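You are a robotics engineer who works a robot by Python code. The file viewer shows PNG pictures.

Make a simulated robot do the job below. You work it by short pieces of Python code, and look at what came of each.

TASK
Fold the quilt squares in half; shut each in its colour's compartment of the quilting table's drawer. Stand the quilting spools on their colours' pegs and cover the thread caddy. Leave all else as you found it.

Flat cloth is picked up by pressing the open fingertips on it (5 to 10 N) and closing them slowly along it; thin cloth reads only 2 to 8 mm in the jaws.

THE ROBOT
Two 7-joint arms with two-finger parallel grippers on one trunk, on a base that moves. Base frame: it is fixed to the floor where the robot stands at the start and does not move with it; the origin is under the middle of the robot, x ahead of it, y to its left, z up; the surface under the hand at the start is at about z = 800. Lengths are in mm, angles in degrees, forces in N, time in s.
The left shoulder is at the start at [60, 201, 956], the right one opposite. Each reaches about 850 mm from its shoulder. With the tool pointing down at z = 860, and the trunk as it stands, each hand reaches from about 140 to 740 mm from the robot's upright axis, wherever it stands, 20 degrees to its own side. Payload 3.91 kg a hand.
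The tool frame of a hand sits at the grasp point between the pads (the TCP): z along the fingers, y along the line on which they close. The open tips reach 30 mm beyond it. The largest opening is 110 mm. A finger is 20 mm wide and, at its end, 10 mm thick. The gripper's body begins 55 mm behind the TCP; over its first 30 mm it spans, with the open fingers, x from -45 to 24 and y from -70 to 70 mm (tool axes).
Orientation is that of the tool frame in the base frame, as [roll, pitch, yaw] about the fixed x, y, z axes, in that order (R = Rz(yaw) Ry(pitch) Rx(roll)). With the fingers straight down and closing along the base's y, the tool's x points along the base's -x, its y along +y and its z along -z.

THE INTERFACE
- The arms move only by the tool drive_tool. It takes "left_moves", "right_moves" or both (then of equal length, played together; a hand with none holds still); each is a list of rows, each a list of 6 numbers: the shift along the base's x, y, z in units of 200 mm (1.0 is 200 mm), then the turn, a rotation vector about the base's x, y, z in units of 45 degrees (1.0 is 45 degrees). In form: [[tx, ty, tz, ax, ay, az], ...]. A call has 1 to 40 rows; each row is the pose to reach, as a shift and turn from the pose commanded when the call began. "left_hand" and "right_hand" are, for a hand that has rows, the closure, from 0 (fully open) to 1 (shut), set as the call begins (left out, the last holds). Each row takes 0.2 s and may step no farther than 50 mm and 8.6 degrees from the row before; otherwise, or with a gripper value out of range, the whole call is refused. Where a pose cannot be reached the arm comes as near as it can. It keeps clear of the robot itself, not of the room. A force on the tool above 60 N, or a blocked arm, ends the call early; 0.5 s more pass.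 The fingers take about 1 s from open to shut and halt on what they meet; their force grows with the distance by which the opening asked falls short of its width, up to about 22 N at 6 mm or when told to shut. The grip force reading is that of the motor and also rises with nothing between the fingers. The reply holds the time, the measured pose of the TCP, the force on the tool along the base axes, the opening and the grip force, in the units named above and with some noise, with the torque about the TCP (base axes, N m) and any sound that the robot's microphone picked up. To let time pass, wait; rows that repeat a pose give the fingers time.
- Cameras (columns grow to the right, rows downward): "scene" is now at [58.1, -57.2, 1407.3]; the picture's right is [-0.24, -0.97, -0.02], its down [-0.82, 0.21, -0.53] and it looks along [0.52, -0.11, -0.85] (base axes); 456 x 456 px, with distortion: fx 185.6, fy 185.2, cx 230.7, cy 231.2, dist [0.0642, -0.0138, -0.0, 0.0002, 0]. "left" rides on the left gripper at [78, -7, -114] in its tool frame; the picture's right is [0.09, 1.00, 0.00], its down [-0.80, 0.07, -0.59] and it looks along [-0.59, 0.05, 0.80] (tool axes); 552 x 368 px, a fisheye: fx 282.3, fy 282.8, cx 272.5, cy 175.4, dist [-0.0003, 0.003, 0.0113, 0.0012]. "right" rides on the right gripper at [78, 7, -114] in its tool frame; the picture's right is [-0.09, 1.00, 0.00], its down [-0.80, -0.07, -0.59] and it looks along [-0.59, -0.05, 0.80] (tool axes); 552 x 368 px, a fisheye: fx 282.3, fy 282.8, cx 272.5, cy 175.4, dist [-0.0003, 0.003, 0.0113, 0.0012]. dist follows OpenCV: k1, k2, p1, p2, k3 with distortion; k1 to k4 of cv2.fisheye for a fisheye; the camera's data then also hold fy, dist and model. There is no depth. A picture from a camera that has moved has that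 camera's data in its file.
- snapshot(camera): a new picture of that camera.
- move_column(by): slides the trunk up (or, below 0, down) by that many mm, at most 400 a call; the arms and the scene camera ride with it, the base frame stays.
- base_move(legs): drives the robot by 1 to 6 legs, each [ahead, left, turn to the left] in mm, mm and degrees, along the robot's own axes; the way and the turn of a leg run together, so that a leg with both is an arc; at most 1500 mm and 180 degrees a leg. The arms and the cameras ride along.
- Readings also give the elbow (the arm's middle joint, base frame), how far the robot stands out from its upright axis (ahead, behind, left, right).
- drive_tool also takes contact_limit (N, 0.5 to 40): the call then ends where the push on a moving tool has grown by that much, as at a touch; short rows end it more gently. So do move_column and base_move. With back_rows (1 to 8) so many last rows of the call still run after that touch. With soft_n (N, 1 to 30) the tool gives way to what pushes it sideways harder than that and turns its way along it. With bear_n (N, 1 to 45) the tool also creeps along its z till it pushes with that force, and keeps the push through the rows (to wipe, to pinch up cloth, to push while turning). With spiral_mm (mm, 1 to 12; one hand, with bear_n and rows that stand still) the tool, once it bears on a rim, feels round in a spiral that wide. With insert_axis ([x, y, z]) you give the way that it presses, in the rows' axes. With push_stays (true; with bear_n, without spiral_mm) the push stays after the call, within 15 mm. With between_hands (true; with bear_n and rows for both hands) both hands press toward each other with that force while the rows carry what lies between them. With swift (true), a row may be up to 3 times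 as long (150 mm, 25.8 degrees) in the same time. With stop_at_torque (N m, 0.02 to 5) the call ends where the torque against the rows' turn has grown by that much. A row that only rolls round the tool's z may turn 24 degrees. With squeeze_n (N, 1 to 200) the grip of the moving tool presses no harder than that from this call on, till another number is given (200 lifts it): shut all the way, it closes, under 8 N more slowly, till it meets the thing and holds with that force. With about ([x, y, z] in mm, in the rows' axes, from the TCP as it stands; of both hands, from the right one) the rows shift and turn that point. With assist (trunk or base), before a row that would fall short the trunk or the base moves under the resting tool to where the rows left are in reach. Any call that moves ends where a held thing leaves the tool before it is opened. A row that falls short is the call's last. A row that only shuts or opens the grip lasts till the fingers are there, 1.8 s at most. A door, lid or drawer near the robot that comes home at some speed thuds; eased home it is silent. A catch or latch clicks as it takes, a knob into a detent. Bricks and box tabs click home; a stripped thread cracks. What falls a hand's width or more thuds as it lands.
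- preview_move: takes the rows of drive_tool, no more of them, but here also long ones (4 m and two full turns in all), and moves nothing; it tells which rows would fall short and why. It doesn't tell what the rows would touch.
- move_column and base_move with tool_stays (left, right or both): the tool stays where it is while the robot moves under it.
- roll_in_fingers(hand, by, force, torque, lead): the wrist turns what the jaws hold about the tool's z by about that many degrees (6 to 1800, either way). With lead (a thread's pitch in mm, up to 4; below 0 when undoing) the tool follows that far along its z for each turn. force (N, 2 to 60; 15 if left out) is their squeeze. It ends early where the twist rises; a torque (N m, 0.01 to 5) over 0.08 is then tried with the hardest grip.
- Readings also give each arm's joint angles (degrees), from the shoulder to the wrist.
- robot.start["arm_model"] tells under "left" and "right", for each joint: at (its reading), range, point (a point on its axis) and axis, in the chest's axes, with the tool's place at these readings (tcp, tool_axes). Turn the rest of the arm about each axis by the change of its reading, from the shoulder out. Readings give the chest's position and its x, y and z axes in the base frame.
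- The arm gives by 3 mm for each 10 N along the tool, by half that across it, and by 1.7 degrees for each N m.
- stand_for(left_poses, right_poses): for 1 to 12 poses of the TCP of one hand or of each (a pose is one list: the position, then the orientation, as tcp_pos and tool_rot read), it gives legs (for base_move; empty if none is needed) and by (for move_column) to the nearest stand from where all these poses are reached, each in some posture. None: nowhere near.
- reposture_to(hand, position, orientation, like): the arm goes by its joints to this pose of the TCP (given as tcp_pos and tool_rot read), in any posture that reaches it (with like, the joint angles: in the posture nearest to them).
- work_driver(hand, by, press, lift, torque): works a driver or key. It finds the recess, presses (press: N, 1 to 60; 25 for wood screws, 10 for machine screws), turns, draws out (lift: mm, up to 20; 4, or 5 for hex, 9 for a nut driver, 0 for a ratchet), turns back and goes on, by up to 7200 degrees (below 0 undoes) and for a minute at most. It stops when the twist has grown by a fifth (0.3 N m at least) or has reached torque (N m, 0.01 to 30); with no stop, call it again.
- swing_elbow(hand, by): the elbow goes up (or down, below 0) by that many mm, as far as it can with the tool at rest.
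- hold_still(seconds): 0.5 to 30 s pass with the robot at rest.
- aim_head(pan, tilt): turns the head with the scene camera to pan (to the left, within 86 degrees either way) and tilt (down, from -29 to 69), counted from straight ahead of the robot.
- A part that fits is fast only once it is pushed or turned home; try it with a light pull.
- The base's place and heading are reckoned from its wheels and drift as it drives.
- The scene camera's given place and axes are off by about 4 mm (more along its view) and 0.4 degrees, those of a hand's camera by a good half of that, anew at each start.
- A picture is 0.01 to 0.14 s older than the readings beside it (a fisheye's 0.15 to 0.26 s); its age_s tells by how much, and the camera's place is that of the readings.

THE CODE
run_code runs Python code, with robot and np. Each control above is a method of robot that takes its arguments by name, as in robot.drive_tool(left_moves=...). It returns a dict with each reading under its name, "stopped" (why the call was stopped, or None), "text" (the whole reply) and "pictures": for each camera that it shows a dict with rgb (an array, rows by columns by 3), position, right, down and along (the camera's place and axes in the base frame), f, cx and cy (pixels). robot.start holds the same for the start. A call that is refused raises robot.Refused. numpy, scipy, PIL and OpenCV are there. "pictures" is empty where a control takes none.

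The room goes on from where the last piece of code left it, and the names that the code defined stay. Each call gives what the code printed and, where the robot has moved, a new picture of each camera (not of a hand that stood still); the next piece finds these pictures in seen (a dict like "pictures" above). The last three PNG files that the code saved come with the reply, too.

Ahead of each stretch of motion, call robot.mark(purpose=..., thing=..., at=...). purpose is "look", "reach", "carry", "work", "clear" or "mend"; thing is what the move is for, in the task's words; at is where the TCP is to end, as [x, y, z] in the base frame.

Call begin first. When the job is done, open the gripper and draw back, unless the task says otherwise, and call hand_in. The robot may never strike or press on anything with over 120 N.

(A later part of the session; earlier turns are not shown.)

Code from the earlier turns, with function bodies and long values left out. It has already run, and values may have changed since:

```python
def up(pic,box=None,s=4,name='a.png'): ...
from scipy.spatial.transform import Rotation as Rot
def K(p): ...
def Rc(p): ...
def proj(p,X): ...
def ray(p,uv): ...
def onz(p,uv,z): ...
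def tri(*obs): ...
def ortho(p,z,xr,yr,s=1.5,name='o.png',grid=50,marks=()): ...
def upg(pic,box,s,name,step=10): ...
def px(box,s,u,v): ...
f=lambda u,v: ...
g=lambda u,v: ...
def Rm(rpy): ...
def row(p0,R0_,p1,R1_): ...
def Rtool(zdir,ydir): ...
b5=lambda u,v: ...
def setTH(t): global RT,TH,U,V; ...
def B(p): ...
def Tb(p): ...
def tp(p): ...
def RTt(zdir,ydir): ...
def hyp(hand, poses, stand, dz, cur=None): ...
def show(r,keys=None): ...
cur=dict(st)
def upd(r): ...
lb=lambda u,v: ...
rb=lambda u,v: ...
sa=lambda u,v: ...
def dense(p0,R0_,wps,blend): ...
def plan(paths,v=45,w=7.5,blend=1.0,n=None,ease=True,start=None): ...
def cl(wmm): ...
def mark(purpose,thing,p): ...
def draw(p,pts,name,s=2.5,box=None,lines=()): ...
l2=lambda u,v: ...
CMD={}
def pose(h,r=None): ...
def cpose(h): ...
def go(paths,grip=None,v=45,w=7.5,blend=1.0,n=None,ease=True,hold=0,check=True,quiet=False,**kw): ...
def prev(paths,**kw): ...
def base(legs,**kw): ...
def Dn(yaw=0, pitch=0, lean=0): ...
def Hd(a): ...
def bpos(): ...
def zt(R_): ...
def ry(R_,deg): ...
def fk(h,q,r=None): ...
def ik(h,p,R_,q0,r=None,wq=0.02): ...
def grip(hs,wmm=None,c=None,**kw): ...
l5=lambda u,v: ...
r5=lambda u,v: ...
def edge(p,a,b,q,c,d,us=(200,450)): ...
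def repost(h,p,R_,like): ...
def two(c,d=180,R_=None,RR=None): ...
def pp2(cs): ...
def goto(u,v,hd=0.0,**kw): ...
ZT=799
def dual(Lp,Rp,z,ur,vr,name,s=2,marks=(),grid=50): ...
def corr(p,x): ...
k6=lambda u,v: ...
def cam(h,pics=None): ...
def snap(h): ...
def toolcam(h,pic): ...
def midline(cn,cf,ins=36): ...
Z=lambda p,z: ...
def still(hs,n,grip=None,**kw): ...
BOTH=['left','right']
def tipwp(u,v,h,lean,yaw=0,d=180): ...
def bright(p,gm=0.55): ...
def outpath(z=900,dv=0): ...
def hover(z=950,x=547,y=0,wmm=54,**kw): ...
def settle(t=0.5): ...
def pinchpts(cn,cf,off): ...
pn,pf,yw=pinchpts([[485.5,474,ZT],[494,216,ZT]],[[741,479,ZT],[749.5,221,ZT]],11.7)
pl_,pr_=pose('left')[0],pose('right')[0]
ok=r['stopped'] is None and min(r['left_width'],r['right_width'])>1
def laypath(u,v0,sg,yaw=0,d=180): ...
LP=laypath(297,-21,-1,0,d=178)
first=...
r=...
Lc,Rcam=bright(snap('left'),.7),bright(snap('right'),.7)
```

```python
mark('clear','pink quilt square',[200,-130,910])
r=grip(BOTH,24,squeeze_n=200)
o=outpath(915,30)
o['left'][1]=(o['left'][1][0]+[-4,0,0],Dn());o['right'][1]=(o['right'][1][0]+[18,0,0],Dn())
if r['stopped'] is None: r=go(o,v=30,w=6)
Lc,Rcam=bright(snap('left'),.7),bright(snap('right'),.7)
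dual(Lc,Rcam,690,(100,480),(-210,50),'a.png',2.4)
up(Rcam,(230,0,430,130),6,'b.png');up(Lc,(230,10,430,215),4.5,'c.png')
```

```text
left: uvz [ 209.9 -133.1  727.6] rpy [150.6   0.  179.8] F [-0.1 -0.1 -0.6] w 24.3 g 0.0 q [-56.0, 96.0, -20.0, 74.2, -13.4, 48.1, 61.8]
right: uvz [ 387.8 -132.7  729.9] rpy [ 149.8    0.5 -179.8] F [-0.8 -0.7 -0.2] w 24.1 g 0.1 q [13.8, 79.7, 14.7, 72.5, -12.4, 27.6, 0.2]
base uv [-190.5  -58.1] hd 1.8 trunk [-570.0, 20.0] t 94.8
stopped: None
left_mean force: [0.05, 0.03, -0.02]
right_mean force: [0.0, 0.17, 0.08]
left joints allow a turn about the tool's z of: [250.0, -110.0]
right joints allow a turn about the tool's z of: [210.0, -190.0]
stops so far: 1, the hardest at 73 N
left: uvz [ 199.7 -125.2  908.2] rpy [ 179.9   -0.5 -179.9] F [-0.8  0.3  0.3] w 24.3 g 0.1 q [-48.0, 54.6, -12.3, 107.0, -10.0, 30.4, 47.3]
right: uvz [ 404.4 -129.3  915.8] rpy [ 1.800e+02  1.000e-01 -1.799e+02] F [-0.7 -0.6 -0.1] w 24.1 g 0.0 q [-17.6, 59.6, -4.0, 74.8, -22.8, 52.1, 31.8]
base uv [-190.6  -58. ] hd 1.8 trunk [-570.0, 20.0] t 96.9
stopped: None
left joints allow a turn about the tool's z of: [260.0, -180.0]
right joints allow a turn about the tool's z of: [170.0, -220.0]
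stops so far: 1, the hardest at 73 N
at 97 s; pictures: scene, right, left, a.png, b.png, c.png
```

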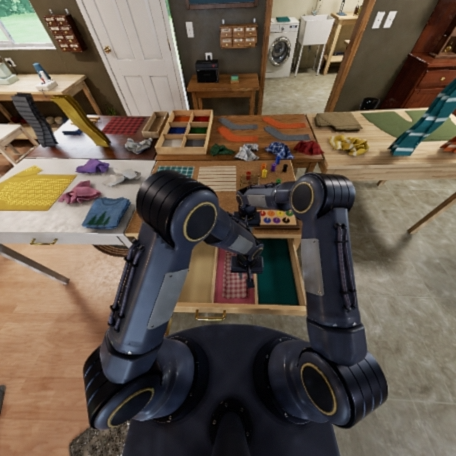

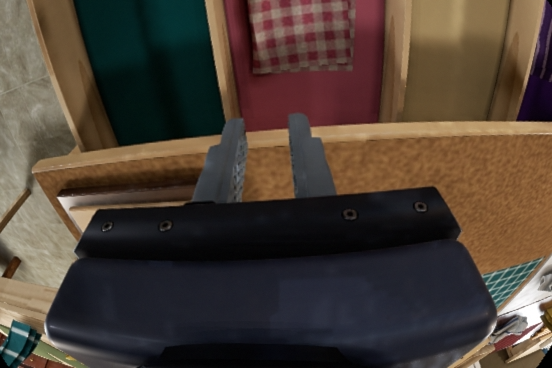

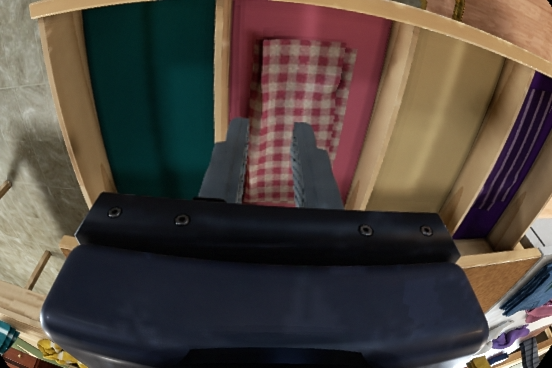

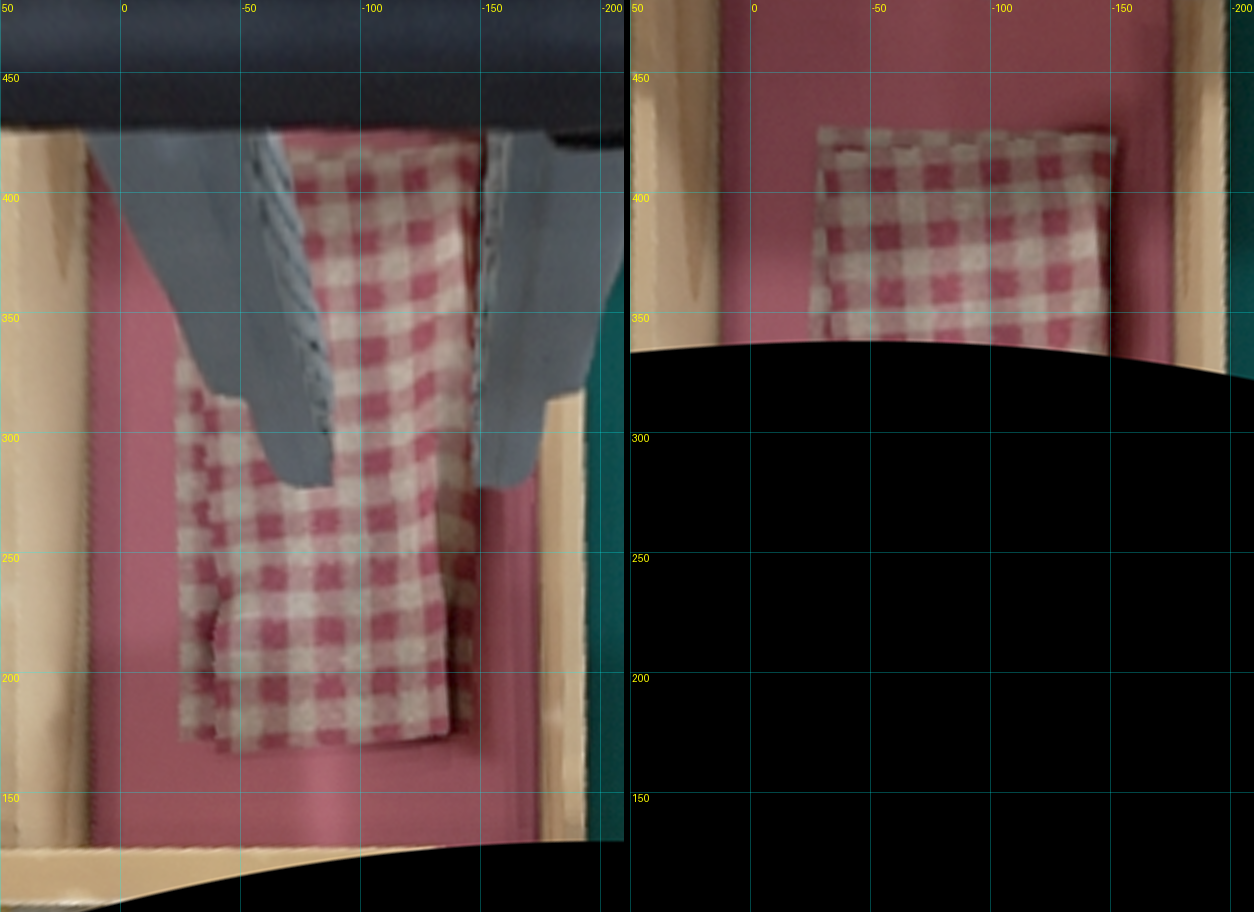

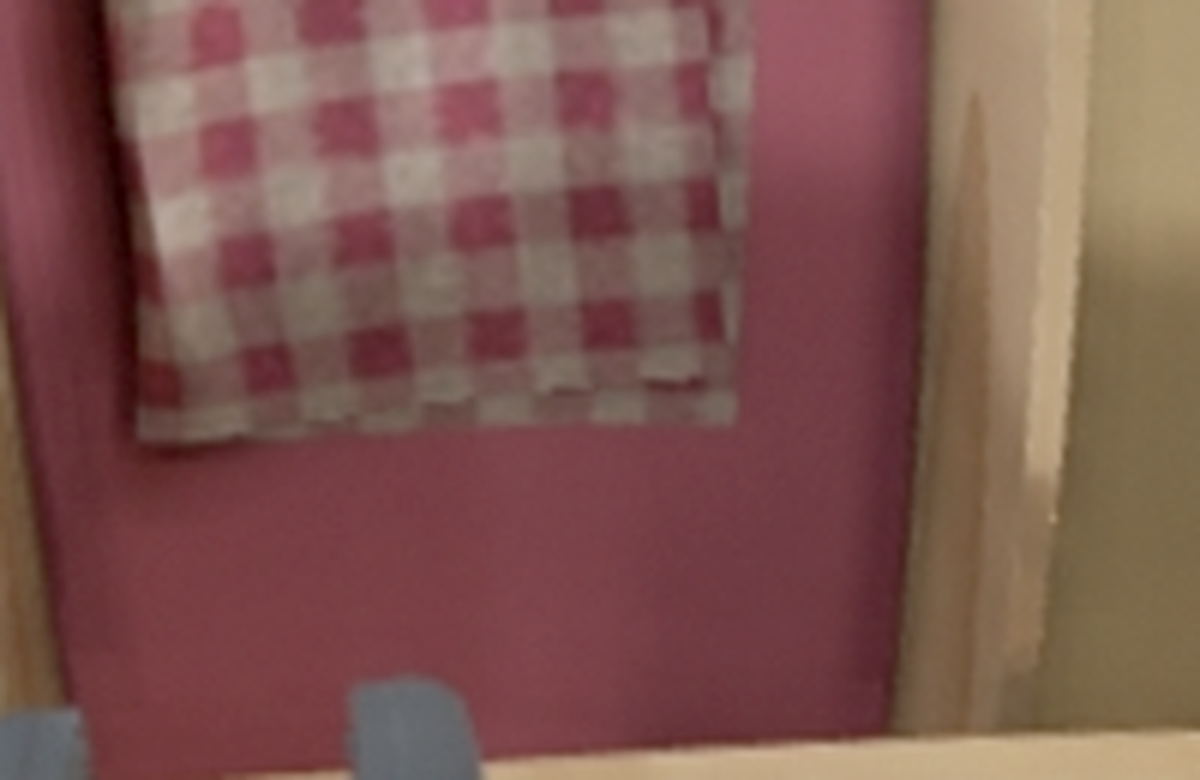

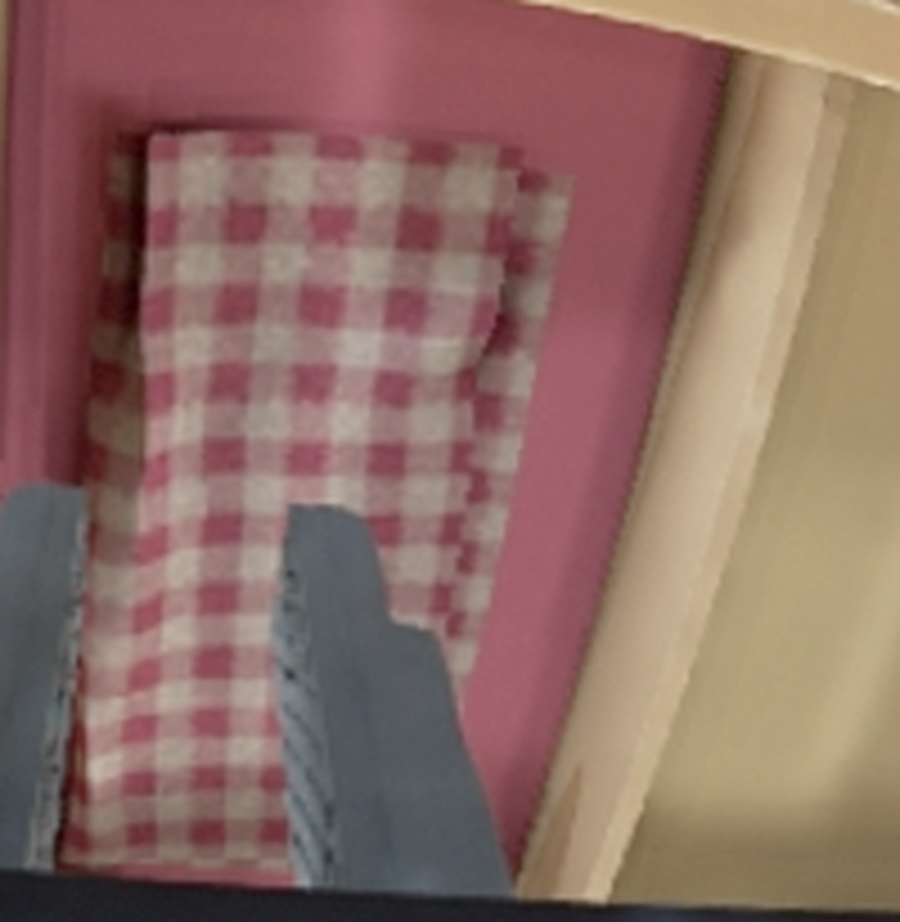

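```python
PK1=(Lc,Rcam)
def rel(x,y,z):
    b=bpos();return Rot.from_euler('z',b[2],degrees=True).apply([x,y,z])+[b[0],b[1],0]
b=bpos()
print(hyp('left',[([818,51,832],Dn(pitch=15)),([530,51,832],Dn())],(100,20,0),0,cur) if False else '')
mark('reach','beige quilt square',[818,51,832])
pth={'left':[(rel(450,-20,935),Dn(b[2],5)),(rel(665,30,935),Dn(b[2],15))],'right':[(rel(600,-190,1000),Dn(b[2])),(rel(540,-230,1020),Dn(b[2]))]}
print(prev({'left':pth['left']+[(rel(720,30,830),Dn(b[2],15))],'right':pth['right']+pth['right'][-1:]}))
r=go(pth,grip={'left':cl(54),'right':cl(54)},squeeze_n=200)
PK2=(snap('left'),snap('right'),snap('scene'))
```

```text
every row is in reach
left: uvz [469.4  -2.5 933.7] rpy [-179.8   15.1 -178.4] F [-0.3  0.2 -0.3] w 54.2 g 0.0 q [-22.1, 60.8, -14.4, 71.1, -14.7, 38.0, 24.3]
right: uvz [ 357.  -269.7 1019.5] rpy [-1.800e+02  1.000e-01 -1.781e+02] F [-0.2  0.4  0. ] w 53.9 g 0.1 q [-8.4, 33.8, -3.6, 91.7, -23.7, 57.1, 18.4]
base uv [-190.5  -58.1] hd 1.8 trunk [-570.0, 20.0] t 99.9
stopped: None
left joints allow a turn about the tool's z of: [220.0, -170.0]
right joints allow a turn about the tool's z of: [210.0, -200.0]
stops so far: 1, the hardest at 73 N
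at 100 s; pictures: scene, right, left
```

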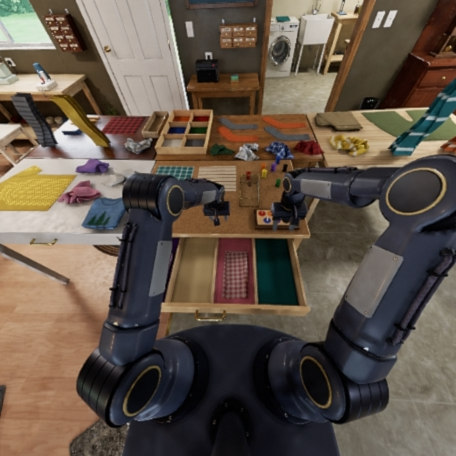

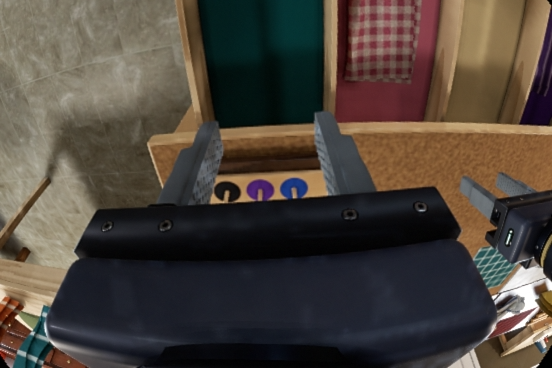

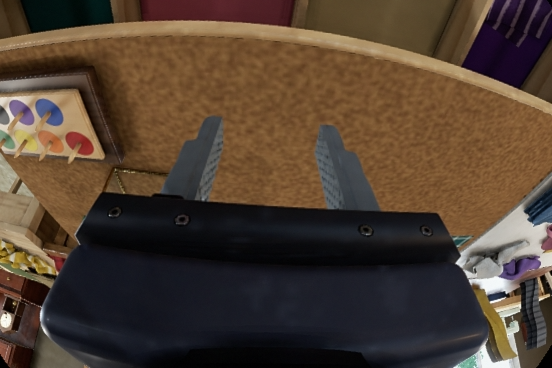

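```python
r=goto(98,20);r=settle()
Lc,Rcam,Sc=snap('left'),snap('right'),snap('scene')
COV1=(Rcam,Sc)
ortho(Lc,ZT+2,(740,1100),(-160,240),2.4,'a.png')
up(PK2[1],(320,0,450,110),8,'b.png')
```

```text
left: uvz [757.   52.1 928. ] rpy [179.9  14.3 180. ] F [ 0.7 -0.2  0.7] w 54.2 g 0.1 q [-24.0, 62.0, -15.1, 69.4, -14.9, 40.5, 26.0]
right: uvz [ 638.  -210.  1019.5] rpy [-1.799e+02  1.000e-01 -1.797e+02] F [ 0.2 -0.1  0. ] w 53.9 g 0.1 q [-6.3, 33.4, -3.3, 90.8, -22.9, 57.6, 15.5]
base uv [103.   15.9] hd -0.3 trunk [-570.0, 20.0] t 102.7
stopped: None
stops so far: 1, the hardest at 73 N
left: uvz [754.7  53.1 927.4] rpy [179.8  14.3 179.8] F [-0.3  0.4 -0.1] w 54.2 g 0.0 q [-24.0, 62.0, -15.1, 69.9, -15.0, 40.0, 26.0]
right: uvz [ 635.7 -210.3 1017.2] rpy [-180.     0.2 -179.8] F [0.2 0.3 1. ] w 53.9 g 0.1 q [-6.2, 33.4, -3.3, 90.9, -22.9, 57.4, 15.5]
base uv [103.   15.6] hd -0.3 trunk [-570.0, 20.0] t 103.2
stopped: None
left_mean force: [-0.16, -0.49, -0.15]
right_mean force: [0.26, -0.11, -0.14]
stops so far: 1, the hardest at 73 N
at 103 s; pictures: scene, right, left, a.png, b.png
```

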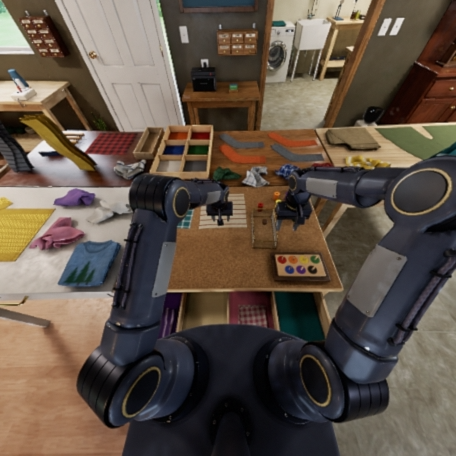

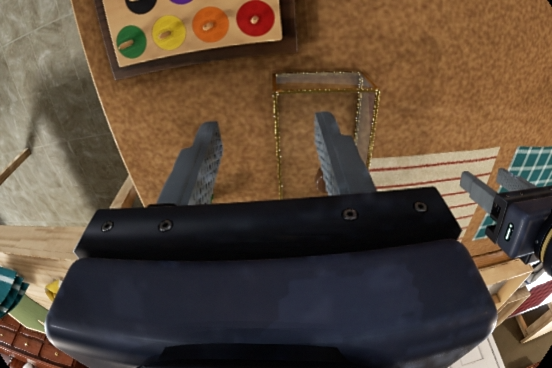

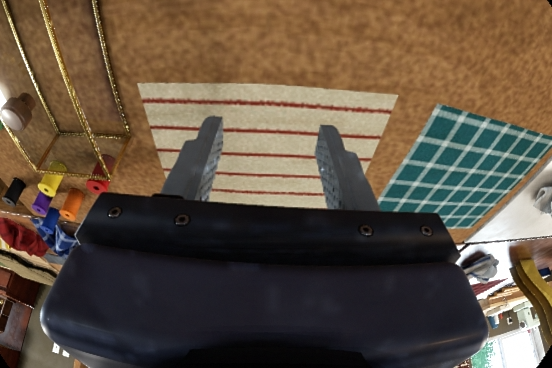

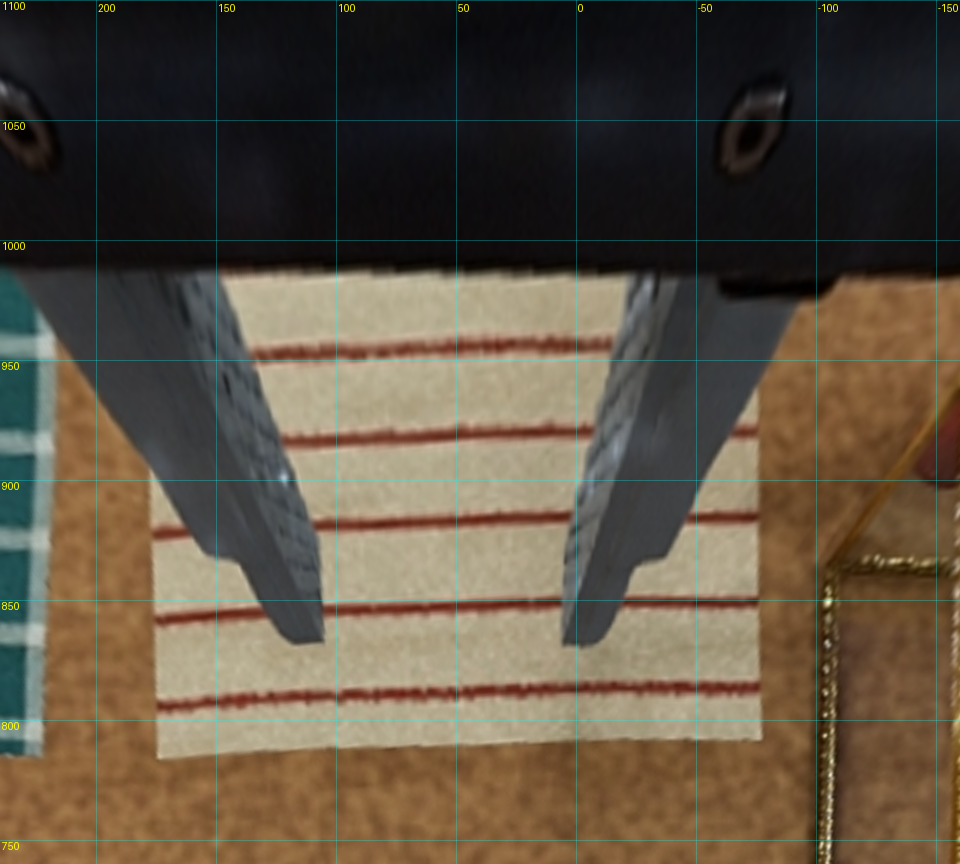

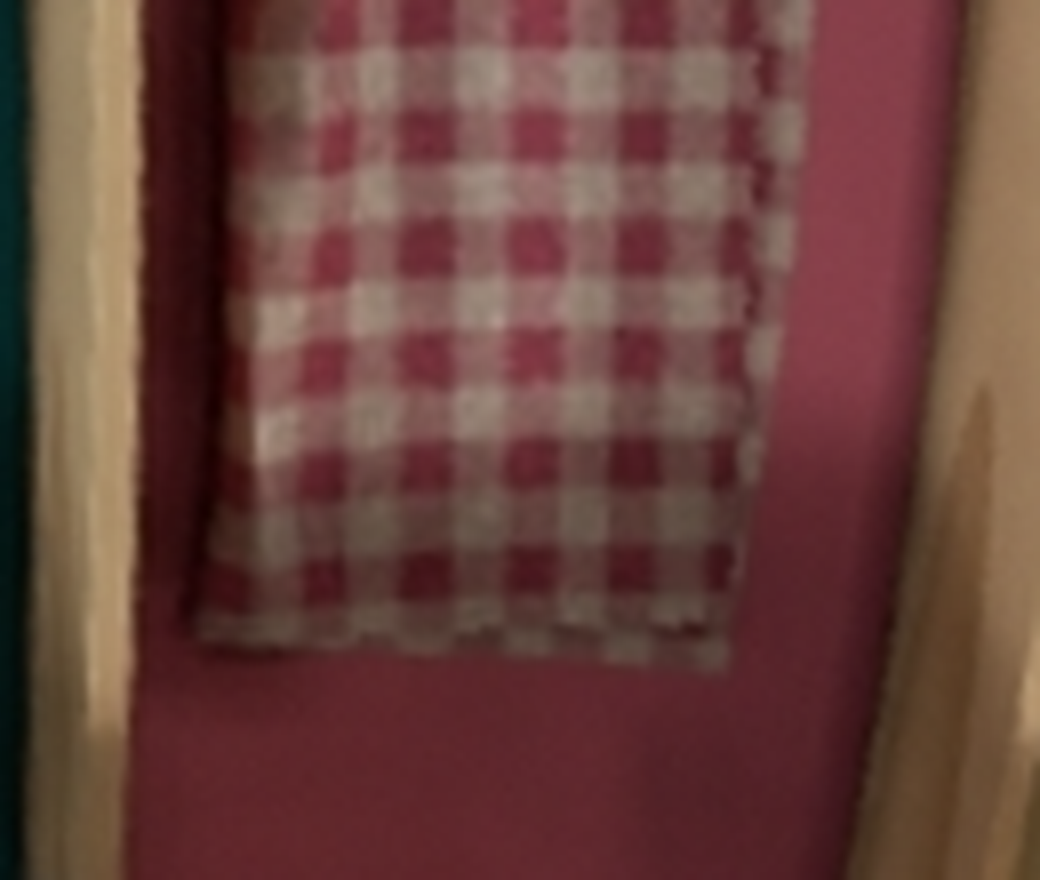

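```python
def cpt(u,v,z,pitch,yaw=0):
    R_=Dn(yaw,pitch);return (np.array([u,v,z],float)-R_.apply([10,0,30]),R_)
mark('reach','beige quilt square',cpt(809,61,802,15)[0])
r=go({'left':[cpt(805,61,835,15,1),cpt(809,61,809,15,1)]},v=30)
r=go({'left':[cpt(809,61,805,15,1)]},n=1,hold=4,bear_n=6)
Lc=snap('left');ortho(Lc,ZT+2,(740,1000),(-160,240),2.4,'a.png')
```

```text
left: uvz [815.   60.5 842.6] rpy [-179.8   14.7 -178.7] F [-0.3 -0.4 -0.4] w 54.2 g 0.0 q [-16.2, 78.9, -13.5, 47.8, -13.6, 42.8, 22.7]
right: uvz [ 635.9 -210.  1017.2] rpy [-180.     0.2 -179.8] F [-0.4 -1.1 -0.1] w 53.9 g 0.1 q [-6.2, 33.3, -3.3, 91.0, -22.9, 57.4, 15.5]
base uv [103.   15.6] hd -0.3 trunk [-570.0, 20.0] t 105.0
stopped: None
left joints allow a turn about the tool's z of: [200.0, -160.0]
stops so far: 1, the hardest at 73 N
left: uvz [816.8  60.  831.9] rpy [ 180.    14.9 -178.8] F [-4.   0.1  6.5] w 54.1 g 0.0 q [-15.6, 80.8, -13.6, 45.9, -13.6, 42.6, 22.6]
right: uvz [ 635.4 -210.1 1017.3] rpy [-180.     0.2 -179.8] F [1.2 0.5 0.2] w 53.9 g 0.0 q [-6.2, 33.5, -3.3, 90.8, -22.9, 57.5, 15.5]
base uv [103.   15.7] hd -0.2 trunk [-570.0, 20.0] t 106.4
stopped: None
left_mean force: [-0.79, 0.36, 3.04]
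right_mean force: [-0.1, -0.08, 0.16]
left joints allow a turn about the tool's z of: [200.0, -160.0]
stops so far: 1, the hardest at 73 N
at 106 s; pictures: scene, left, a.png
```

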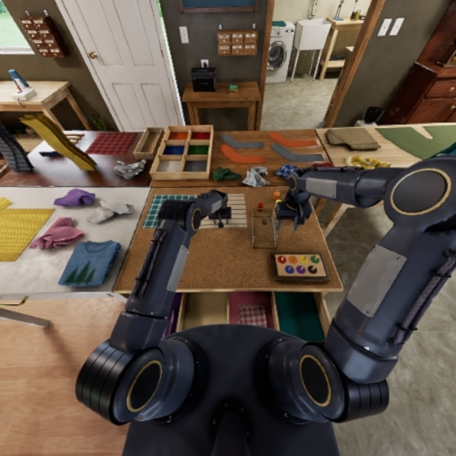

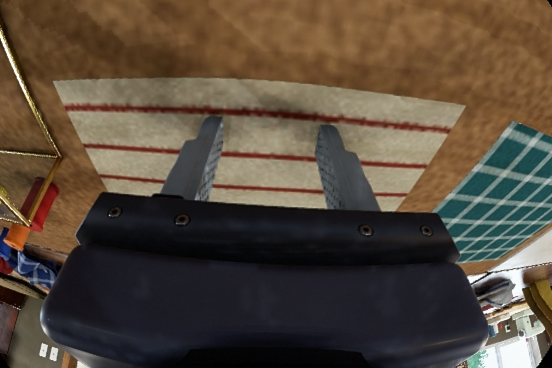

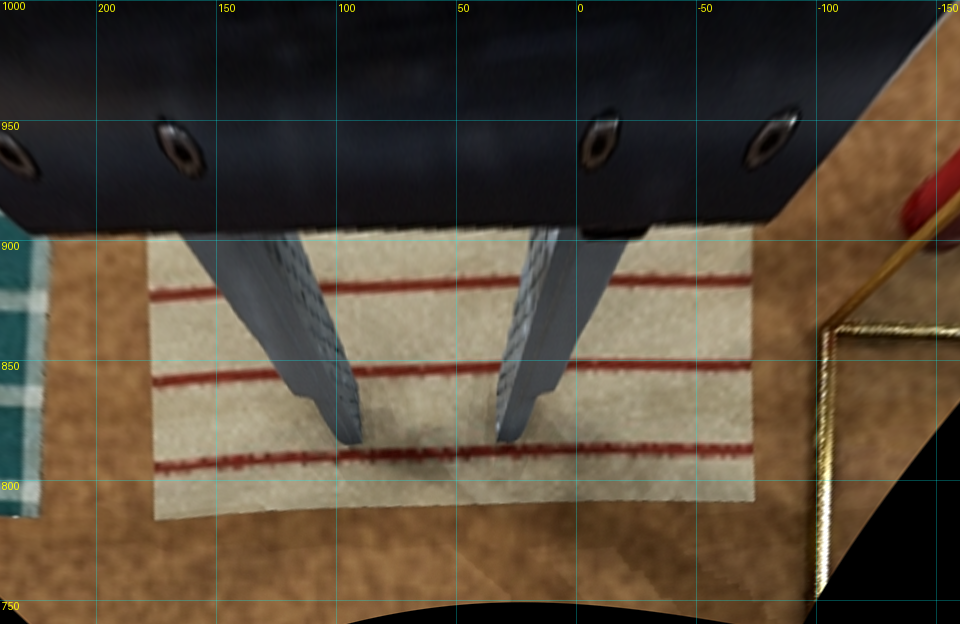

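```python
p,R_=pose('left');c0=p+R_.apply([10,0,30]);print(c0)
mark('carry','beige quilt square',[526,61,831])
wp=[cpt(c0[0]-298*t,c0[1]+1*t,c0[2],14.9*(1-t),1.2-0.7*t) for t in (0.25,0.5,0.75,1)]
r=go({'left':wp},v=14,bear_n=6)
Lc=snap('left');ortho(Lc,ZT+2,(440,700),(-160,240),2.4,'a.png')
ortho(snap('scene'),ZT+2,(440,900),(-160,240),1.6,'b.png')
```

```text
[814.88748644  60.00276478 800.33738969]
left: uvz [532.4  61.3 831.9] rpy [ 180.     1.  -179.9] F [4.5 0.1 6.7] w 54.2 g 0.0 q [-31.4, 60.3, -17.3, 108.8, -12.7, 17.4, 34.1]
right: uvz [ 635.8 -210.1 1017.3] rpy [-180.     0.2 -179.8] F [-0.1  0.5  0.1] w 53.9 g 0.1 q [-6.3, 33.5, -3.3, 90.8, -22.9, 57.5, 15.6]
base uv [103.   15.7] hd -0.3 trunk [-570.0, 20.0] t 111.1
stopped: None
left joints allow a turn about the tool's z of: [250.0, -200.0]
stops so far: 1, the hardest at 73 N
at 111 s; pictures: scene, left, a.png, b.png
```

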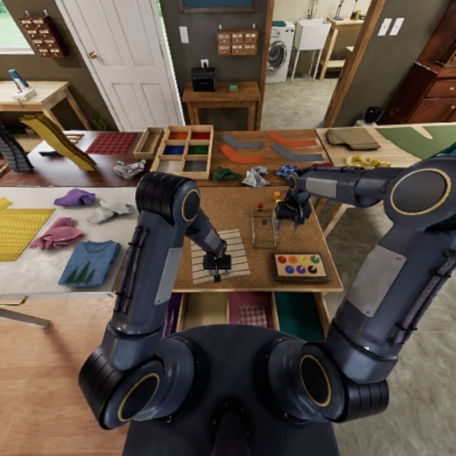

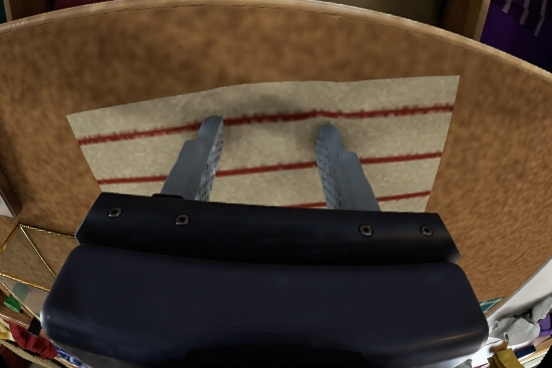

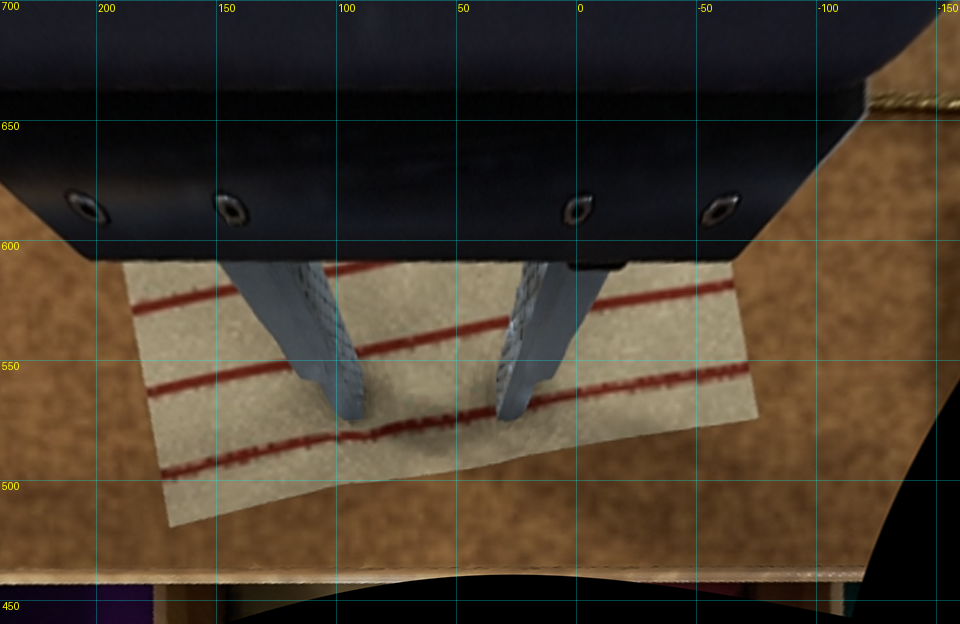

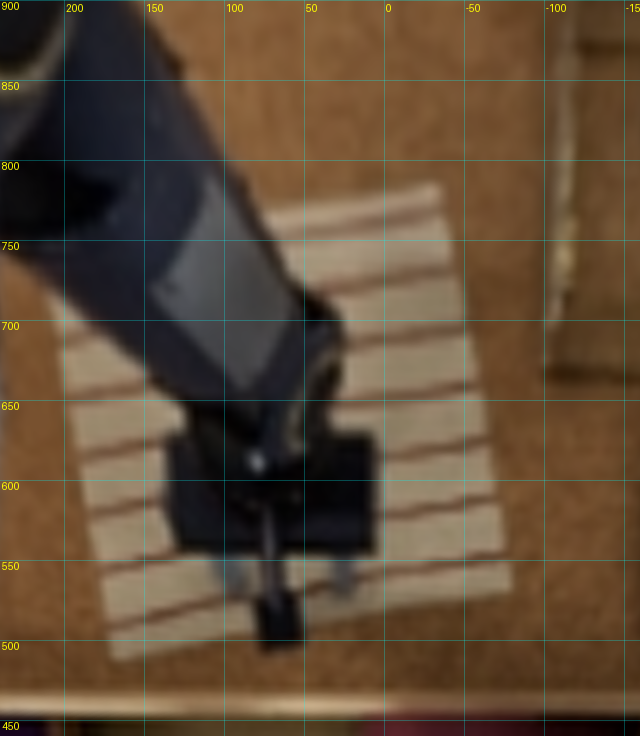

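```python
def fromnear(cl_,cr_,off,d=196,side=254):
    a,b=np.array(cl_,float),np.array(cr_,float);n=(a-b)/np.linalg.norm(a-b);t=np.array([n[1],-n[0]]);m=(a+b)/2+t*side/2+n*off
    return Z(m-t*d/2,ZT),Z(m+t*d/2,ZT),np.degrees(np.arctan2(t[1],t[0]))
pn,pf,yw=fromnear((480.5,169.5),(526,-75.5),11.5);yw-=0.7;print(pn,pf,yw)
p,R_=pose('left')
mark('reach','beige quilt square',Z(pf,831))
pth={'left':[(Z(p,842),Dn(2)),(Z(pn,842),Dn(yw)),(Z(pn,840),Dn(yw))],'right':[(np.array([715,-110,1000.]),Dn(3)),(Z(pf,930)+[5,-10,0],Dn(yw)),(Z(pf,860),Dn(yw))]}
print(prev({h:pth[h]+[(Z(pth[h][-1][0],830),Dn(yw))] for h in BOTH}))
r=go(pth,v=38)
r=settle()
Lc,Rcam=snap('left'),snap('right')
dual(Lc,Rcam,ZT+2,(440,820),(-110,250),'a.png',1.9,marks=[pn,pf])
```

```text
[529.66266312  63.60184409 799.        ] [722.36765539  99.38991408 799.        ] 9.820784313874363
every row is in reach
left: uvz [528.   64.  836.5] rpy [-179.8   -0.8 -170.1] F [ 0.5 -0.2  0.6] w 54.2 g 0.2 q [-31.8, 59.2, -17.8, 109.5, -8.2, 19.1, 39.5]
right: uvz [726.7 100.8 866.8] rpy [ 179.9    0.3 -170.2] F [-0.6  0.3 -0.3] w 53.9 g 0.0 q [-26.8, 84.8, -0.7, 38.8, -20.6, 65.6, 26.4]
base uv [103.   15.6] hd -0.2 trunk [-570.0, 20.0] t 114.2
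stopped: None
left joints allow a turn about the tool's z of: [260.0, -180.0]
right joints allow a turn about the tool's z of: [150.0, -200.0]
stops so far: 1, the hardest at 73 N
left: uvz [528.1  64.1 836.5] rpy [-179.7   -0.8 -170.1] F [ 0.2 -0.3  0.8] w 54.2 g 0.1 q [-31.8, 59.2, -17.8, 109.4, -8.2, 19.1, 39.5]
right: uvz [726.8 100.9 866.7] rpy [ 179.9    0.3 -170.2] F [ 0.1  1.1 -0.2] w 53.9 g 0.1 q [-26.8, 84.8, -0.7, 38.8, -20.6, 65.6, 26.4]
base uv [103.   15.7] hd -0.3 trunk [-570.0, 20.0] t 114.7
stopped: None
left_mean force: [-0.14, -0.17, 0.24]
right_mean force: [0.24, 0.25, 0.28]
stops so far: 1, the hardest at 73 N
at 115 s; pictures: scene, right, left, a.png
```

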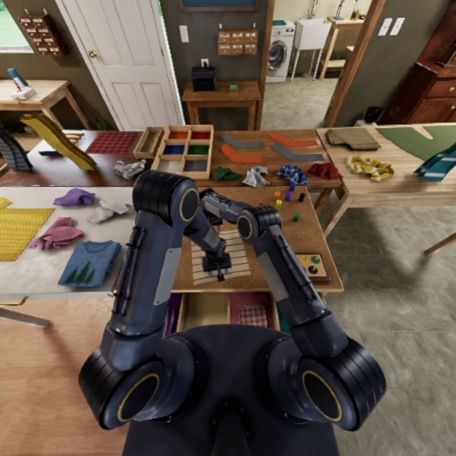

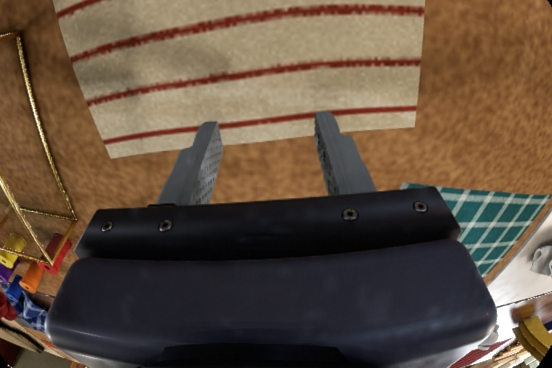

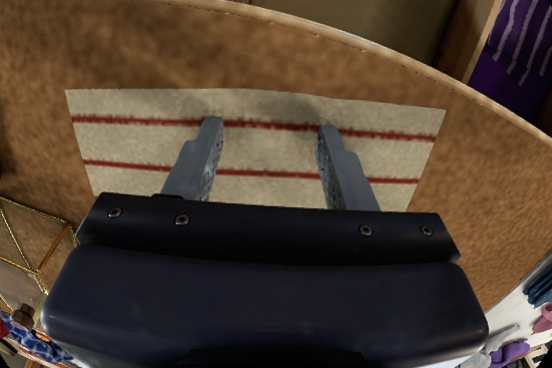

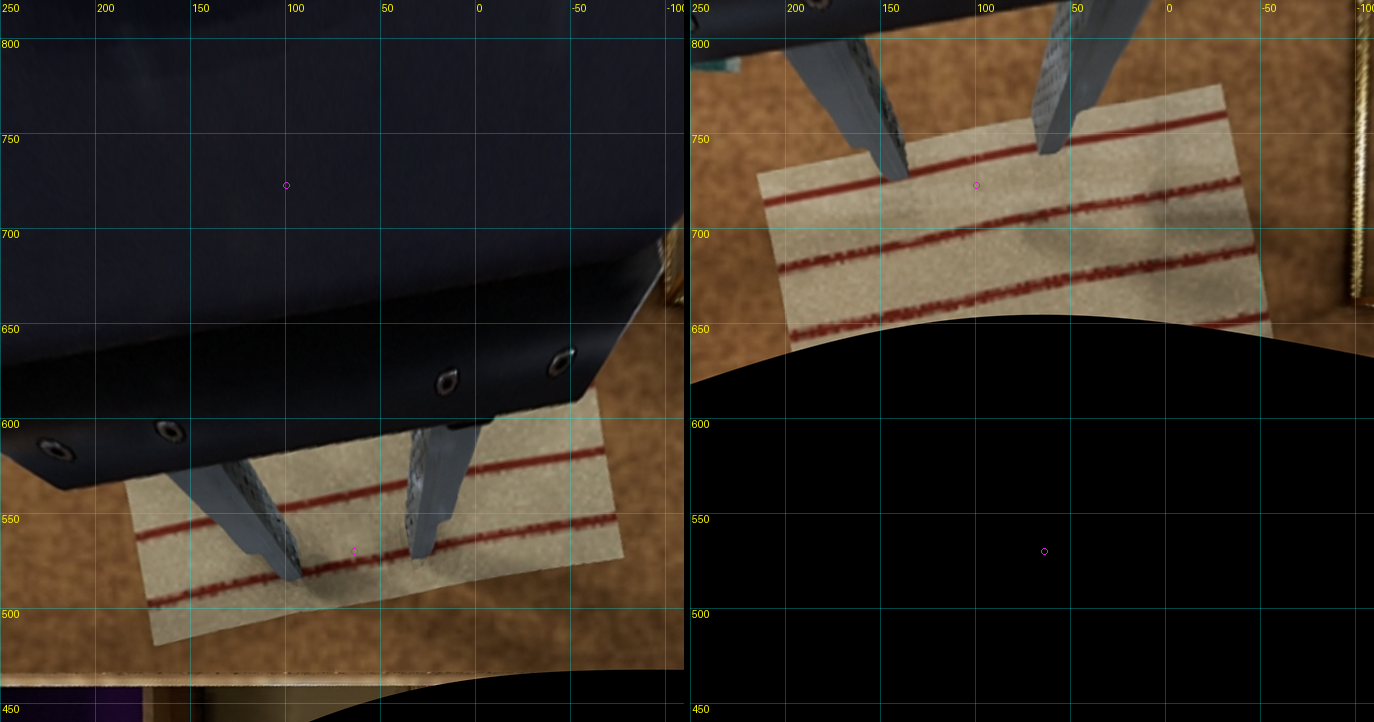

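```python
def pinchpts(cn,cf,off,d=194):
    a,b=np.mean(cn,0),np.mean(cf,0);t=(b-a)/np.linalg.norm(b-a);n=np.array([-t[1],t[0]]);m=(a+b)/2+n*off
    return Z(m-t*d/2,ZT),Z(m+t*d/2,ZT),np.degrees(np.arctan2(t[1],t[0]))
pn,pf,yw=pinchpts([(480.5,169),(526.5,-77.5)],[(729,214.5),(775.5,-29)],11.5);print(pn,pf,yw)
CMD.clear()
mark('work','beige quilt square',Z(pn,831))
r=go({'left':[(Z(pn,836),Dn(yw))],'right':[(Z(pf,836),Dn(yw))]},v=20)
CMD.clear()
r=go({'left':[(Z(pn,833),Dn(yw))],'right':[(Z(pf,833),Dn(yw))]},n=1,hold=4,bear_n=7)
Lb,Rb_=snap('left'),snap('right')
dual(Lb,Rb_,ZT+2,(440,820),(-110,250),'b.png',1.9,marks=[pn,pf])
if r['stopped'] is None and min(r['left_contact_force'][2],r['right_contact_force'][2])>4:
    r=still(BOTH,4,{'left':1,'right':1},bear_n=7,squeeze_n=7.5)
    Lc,Rcam=snap('left'),snap('right')
    dual(Lc,Rcam,ZT+2,(440,820),(-110,250),'a.png',1.9,marks=[pn,pf])
```

```text
[530.42634577  62.54106648 799.        ] [721.05348002  98.55905768 799.        ] 10.699599590254726
left: uvz [528.9  63.4 834.2] rpy [ 1.80e+02 -1.00e-01 -1.69e+02] F [ 0.1 -1.6 -0.2] w 54.2 g 0.1 q [-33.0, 59.7, -18.6, 109.5, -7.7, 18.4, 40.9]
right: uvz [716.8  97.9 833.1] rpy [-179.9   -0.2 -169.7] F [-0.4  0.4 -0.6] w 53.9 g 0.0 q [-25.9, 86.9, -1.2, 41.0, -20.9, 61.8, 26.5]
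base uv [103.   15.6] hd -0.3 trunk [-570.0, 20.0] t 116.3
stopped: None
left joints allow a turn about the tool's z of: [260.0, -180.0]
right joints allow a turn about the tool's z of: [150.0, -200.0]
stops so far: 1, the hardest at 73 N
left: uvz [529.2  60.5 830.9] rpy [ 180.    -0.2 -169.2] F [-2.2  0.1  9.2] w 54.2 g 0.1 q [-32.3, 60.7, -18.3, 108.4, -7.8, 18.5, 40.5]
right: uvz [720.2  97.1 831.5] rpy [-180.    -0.5 -169. ] F [-2.1 -1.4  8.2] w 53.9 g 0.1 q [-25.6, 88.5, -0.8, 37.9, -20.7, 63.6, 25.1]
base uv [103.   15.7] hd -0.3 trunk [-570.0, 20.0] t 117.6
stopped: None
left_mean force: [-1.98, 0.38, 6.82]
right_mean force: [-1.01, -0.46, 9.79]
left joints allow a turn about the tool's z of: [260.0, -170.0]
right joints allow a turn about the tool's z of: [150.0, -200.0]
stops so far: 1, the hardest at 73 N
left: uvz [530.9  60.5 830.9] rpy [-179.9    0.  -169.2] F [-0.4  0.1  8.8] w 11.4 g 6.1 q [-32.3, 60.7, -18.3, 108.4, -7.7, 18.3, 40.5]
right: uvz [718.9  98.1 831.5] rpy [-179.9   -0.4 -168.9] F [-1.2 -0.6  7.6] w 6.6 g 7.7 q [-25.6, 88.2, -1.0, 38.4, -20.7, 63.2, 25.0]
base uv [103.   15.7] hd -0.2 trunk [-570.0, 20.0] t 122.9
stopped: None
left_mean force: [-0.6, 0.03, 7.81]
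right_mean force: [-2.13, -0.59, 7.52]
left joints allow a turn about the tool's z of: [260.0, -170.0]
right joints allow a turn about the tool's z of: [150.0, -200.0]
stops so far: 1, the hardest at 73 N
at 123 s; pictures: scene, right, left, b.png, a.png
```

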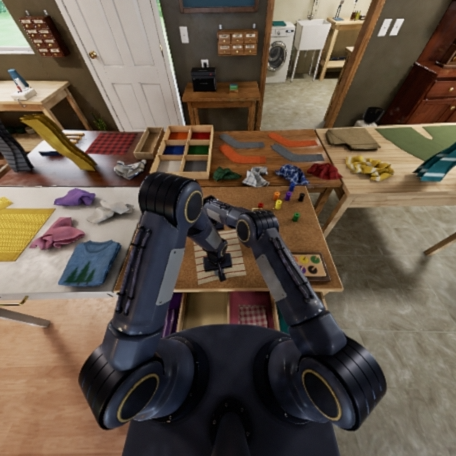

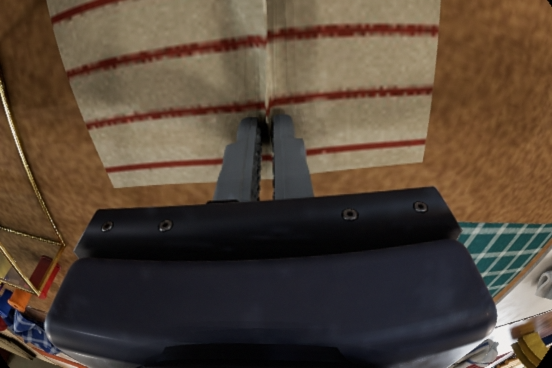

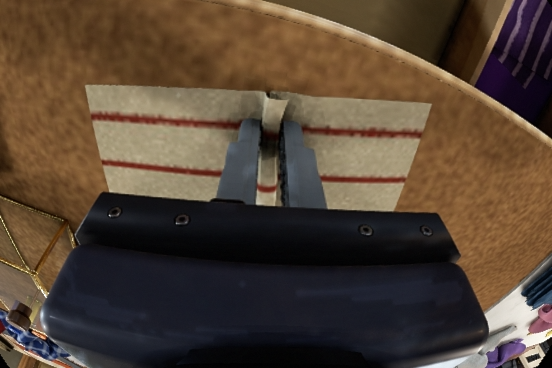

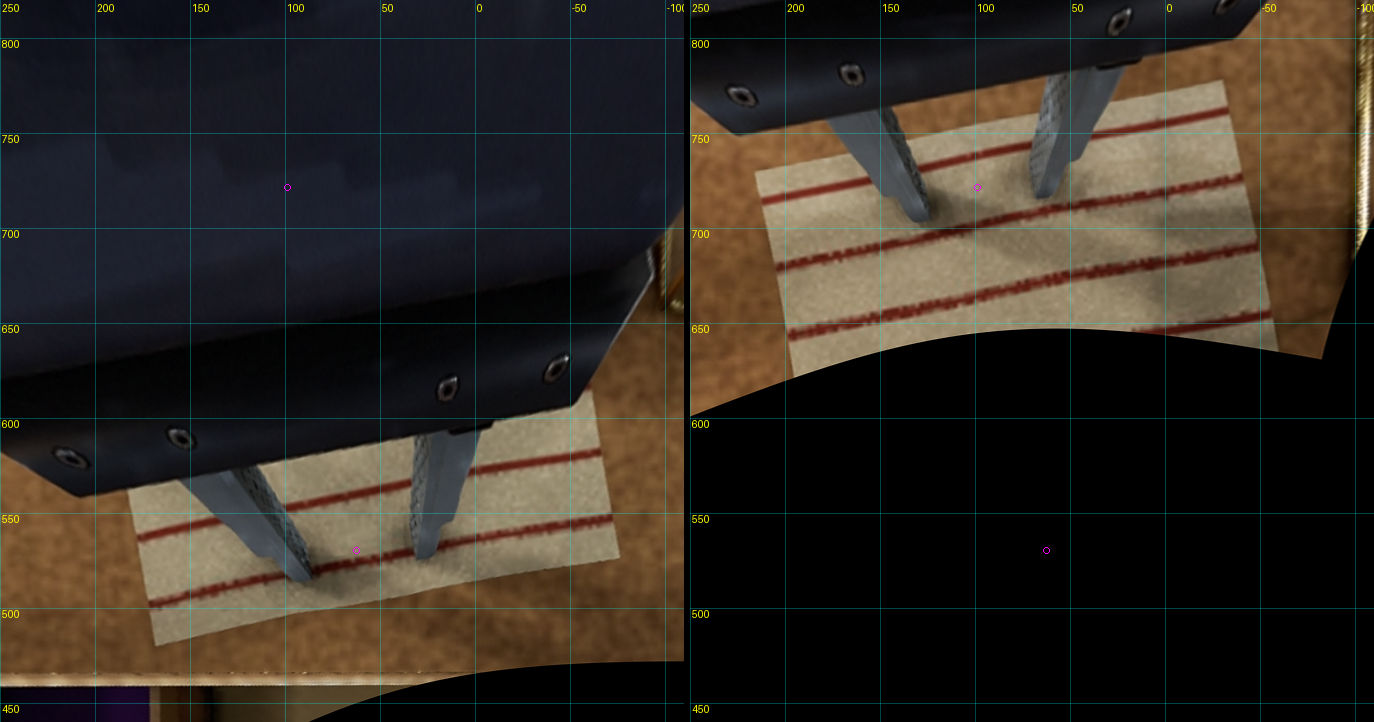

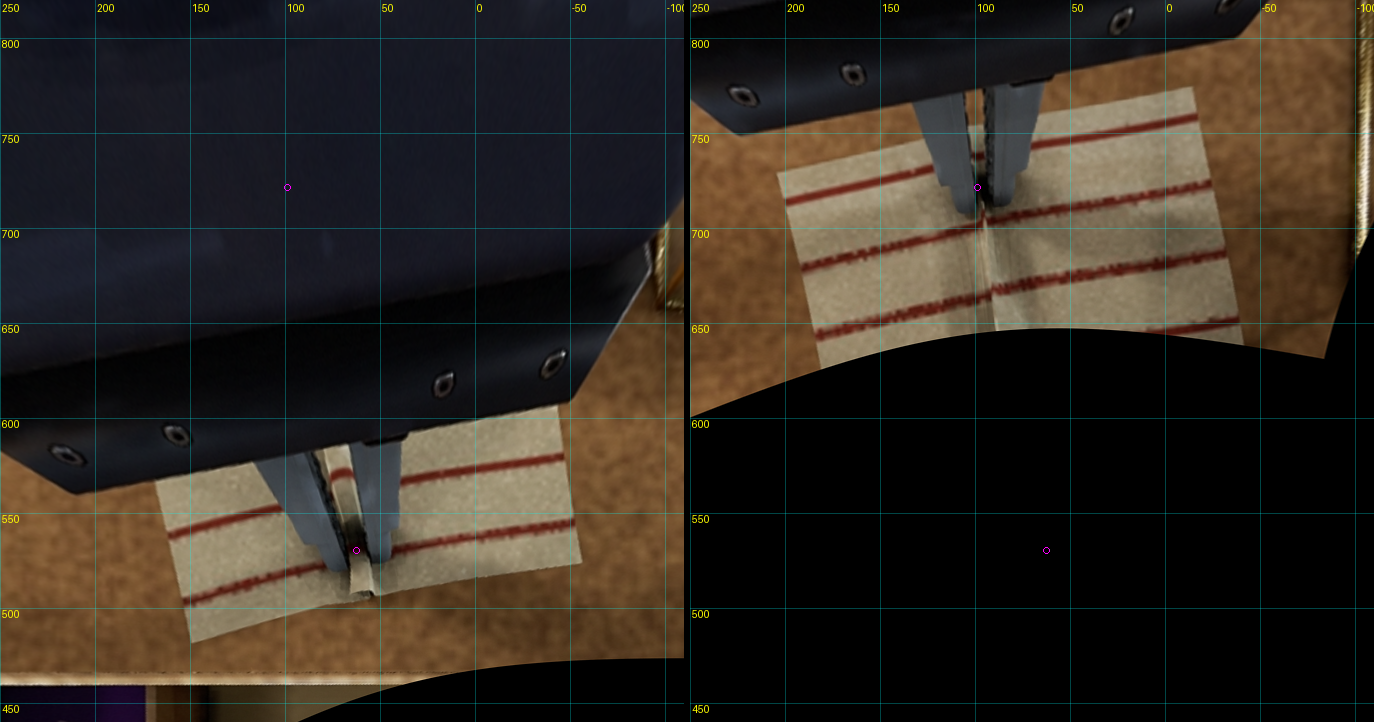

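```python
r=still(BOTH,3,{'left':1,'right':1},bear_n=7,squeeze_n=20)
Lc,Rcam=snap('left'),snap('right')
dual(Lc,Rcam,ZT+2,(440,820),(-110,250),'a.png',1.9,marks=[pn,pf])
up(Rcam,(170,0,380,215),4,'b.png');up(Lc,(170,50,380,215),4,'c.png')
```

```text
left: uvz [530.7  60.9 830.9] rpy [-180.     0.2 -169.3] F [ 0.5 -1.2  5.8] w 9.8 g 21.6 q [-32.7, 60.7, -18.6, 108.6, -7.8, 18.1, 40.6]
right: uvz [719.   98.1 831.6] rpy [-179.9   -0.5 -168.9] F [-2.3 -0.2  6.2] w 6.5 g 7.4 q [-25.6, 88.1, -1.0, 38.5, -20.7, 63.2, 25.0]
base uv [103.   15.6] hd -0.3 trunk [-570.0, 20.0] t 123.8
stopped: None
left_mean force: [-0.23, 0.11, 6.76]
right_mean force: [-2.09, -0.11, 6.63]
left joints allow a turn about the tool's z of: [260.0, -170.0]
right joints allow a turn about the tool's z of: [150.0, -200.0]
stops so far: 1, the hardest at 73 N
at 124 s; pictures: scene, a.png, b.png, c.png
```

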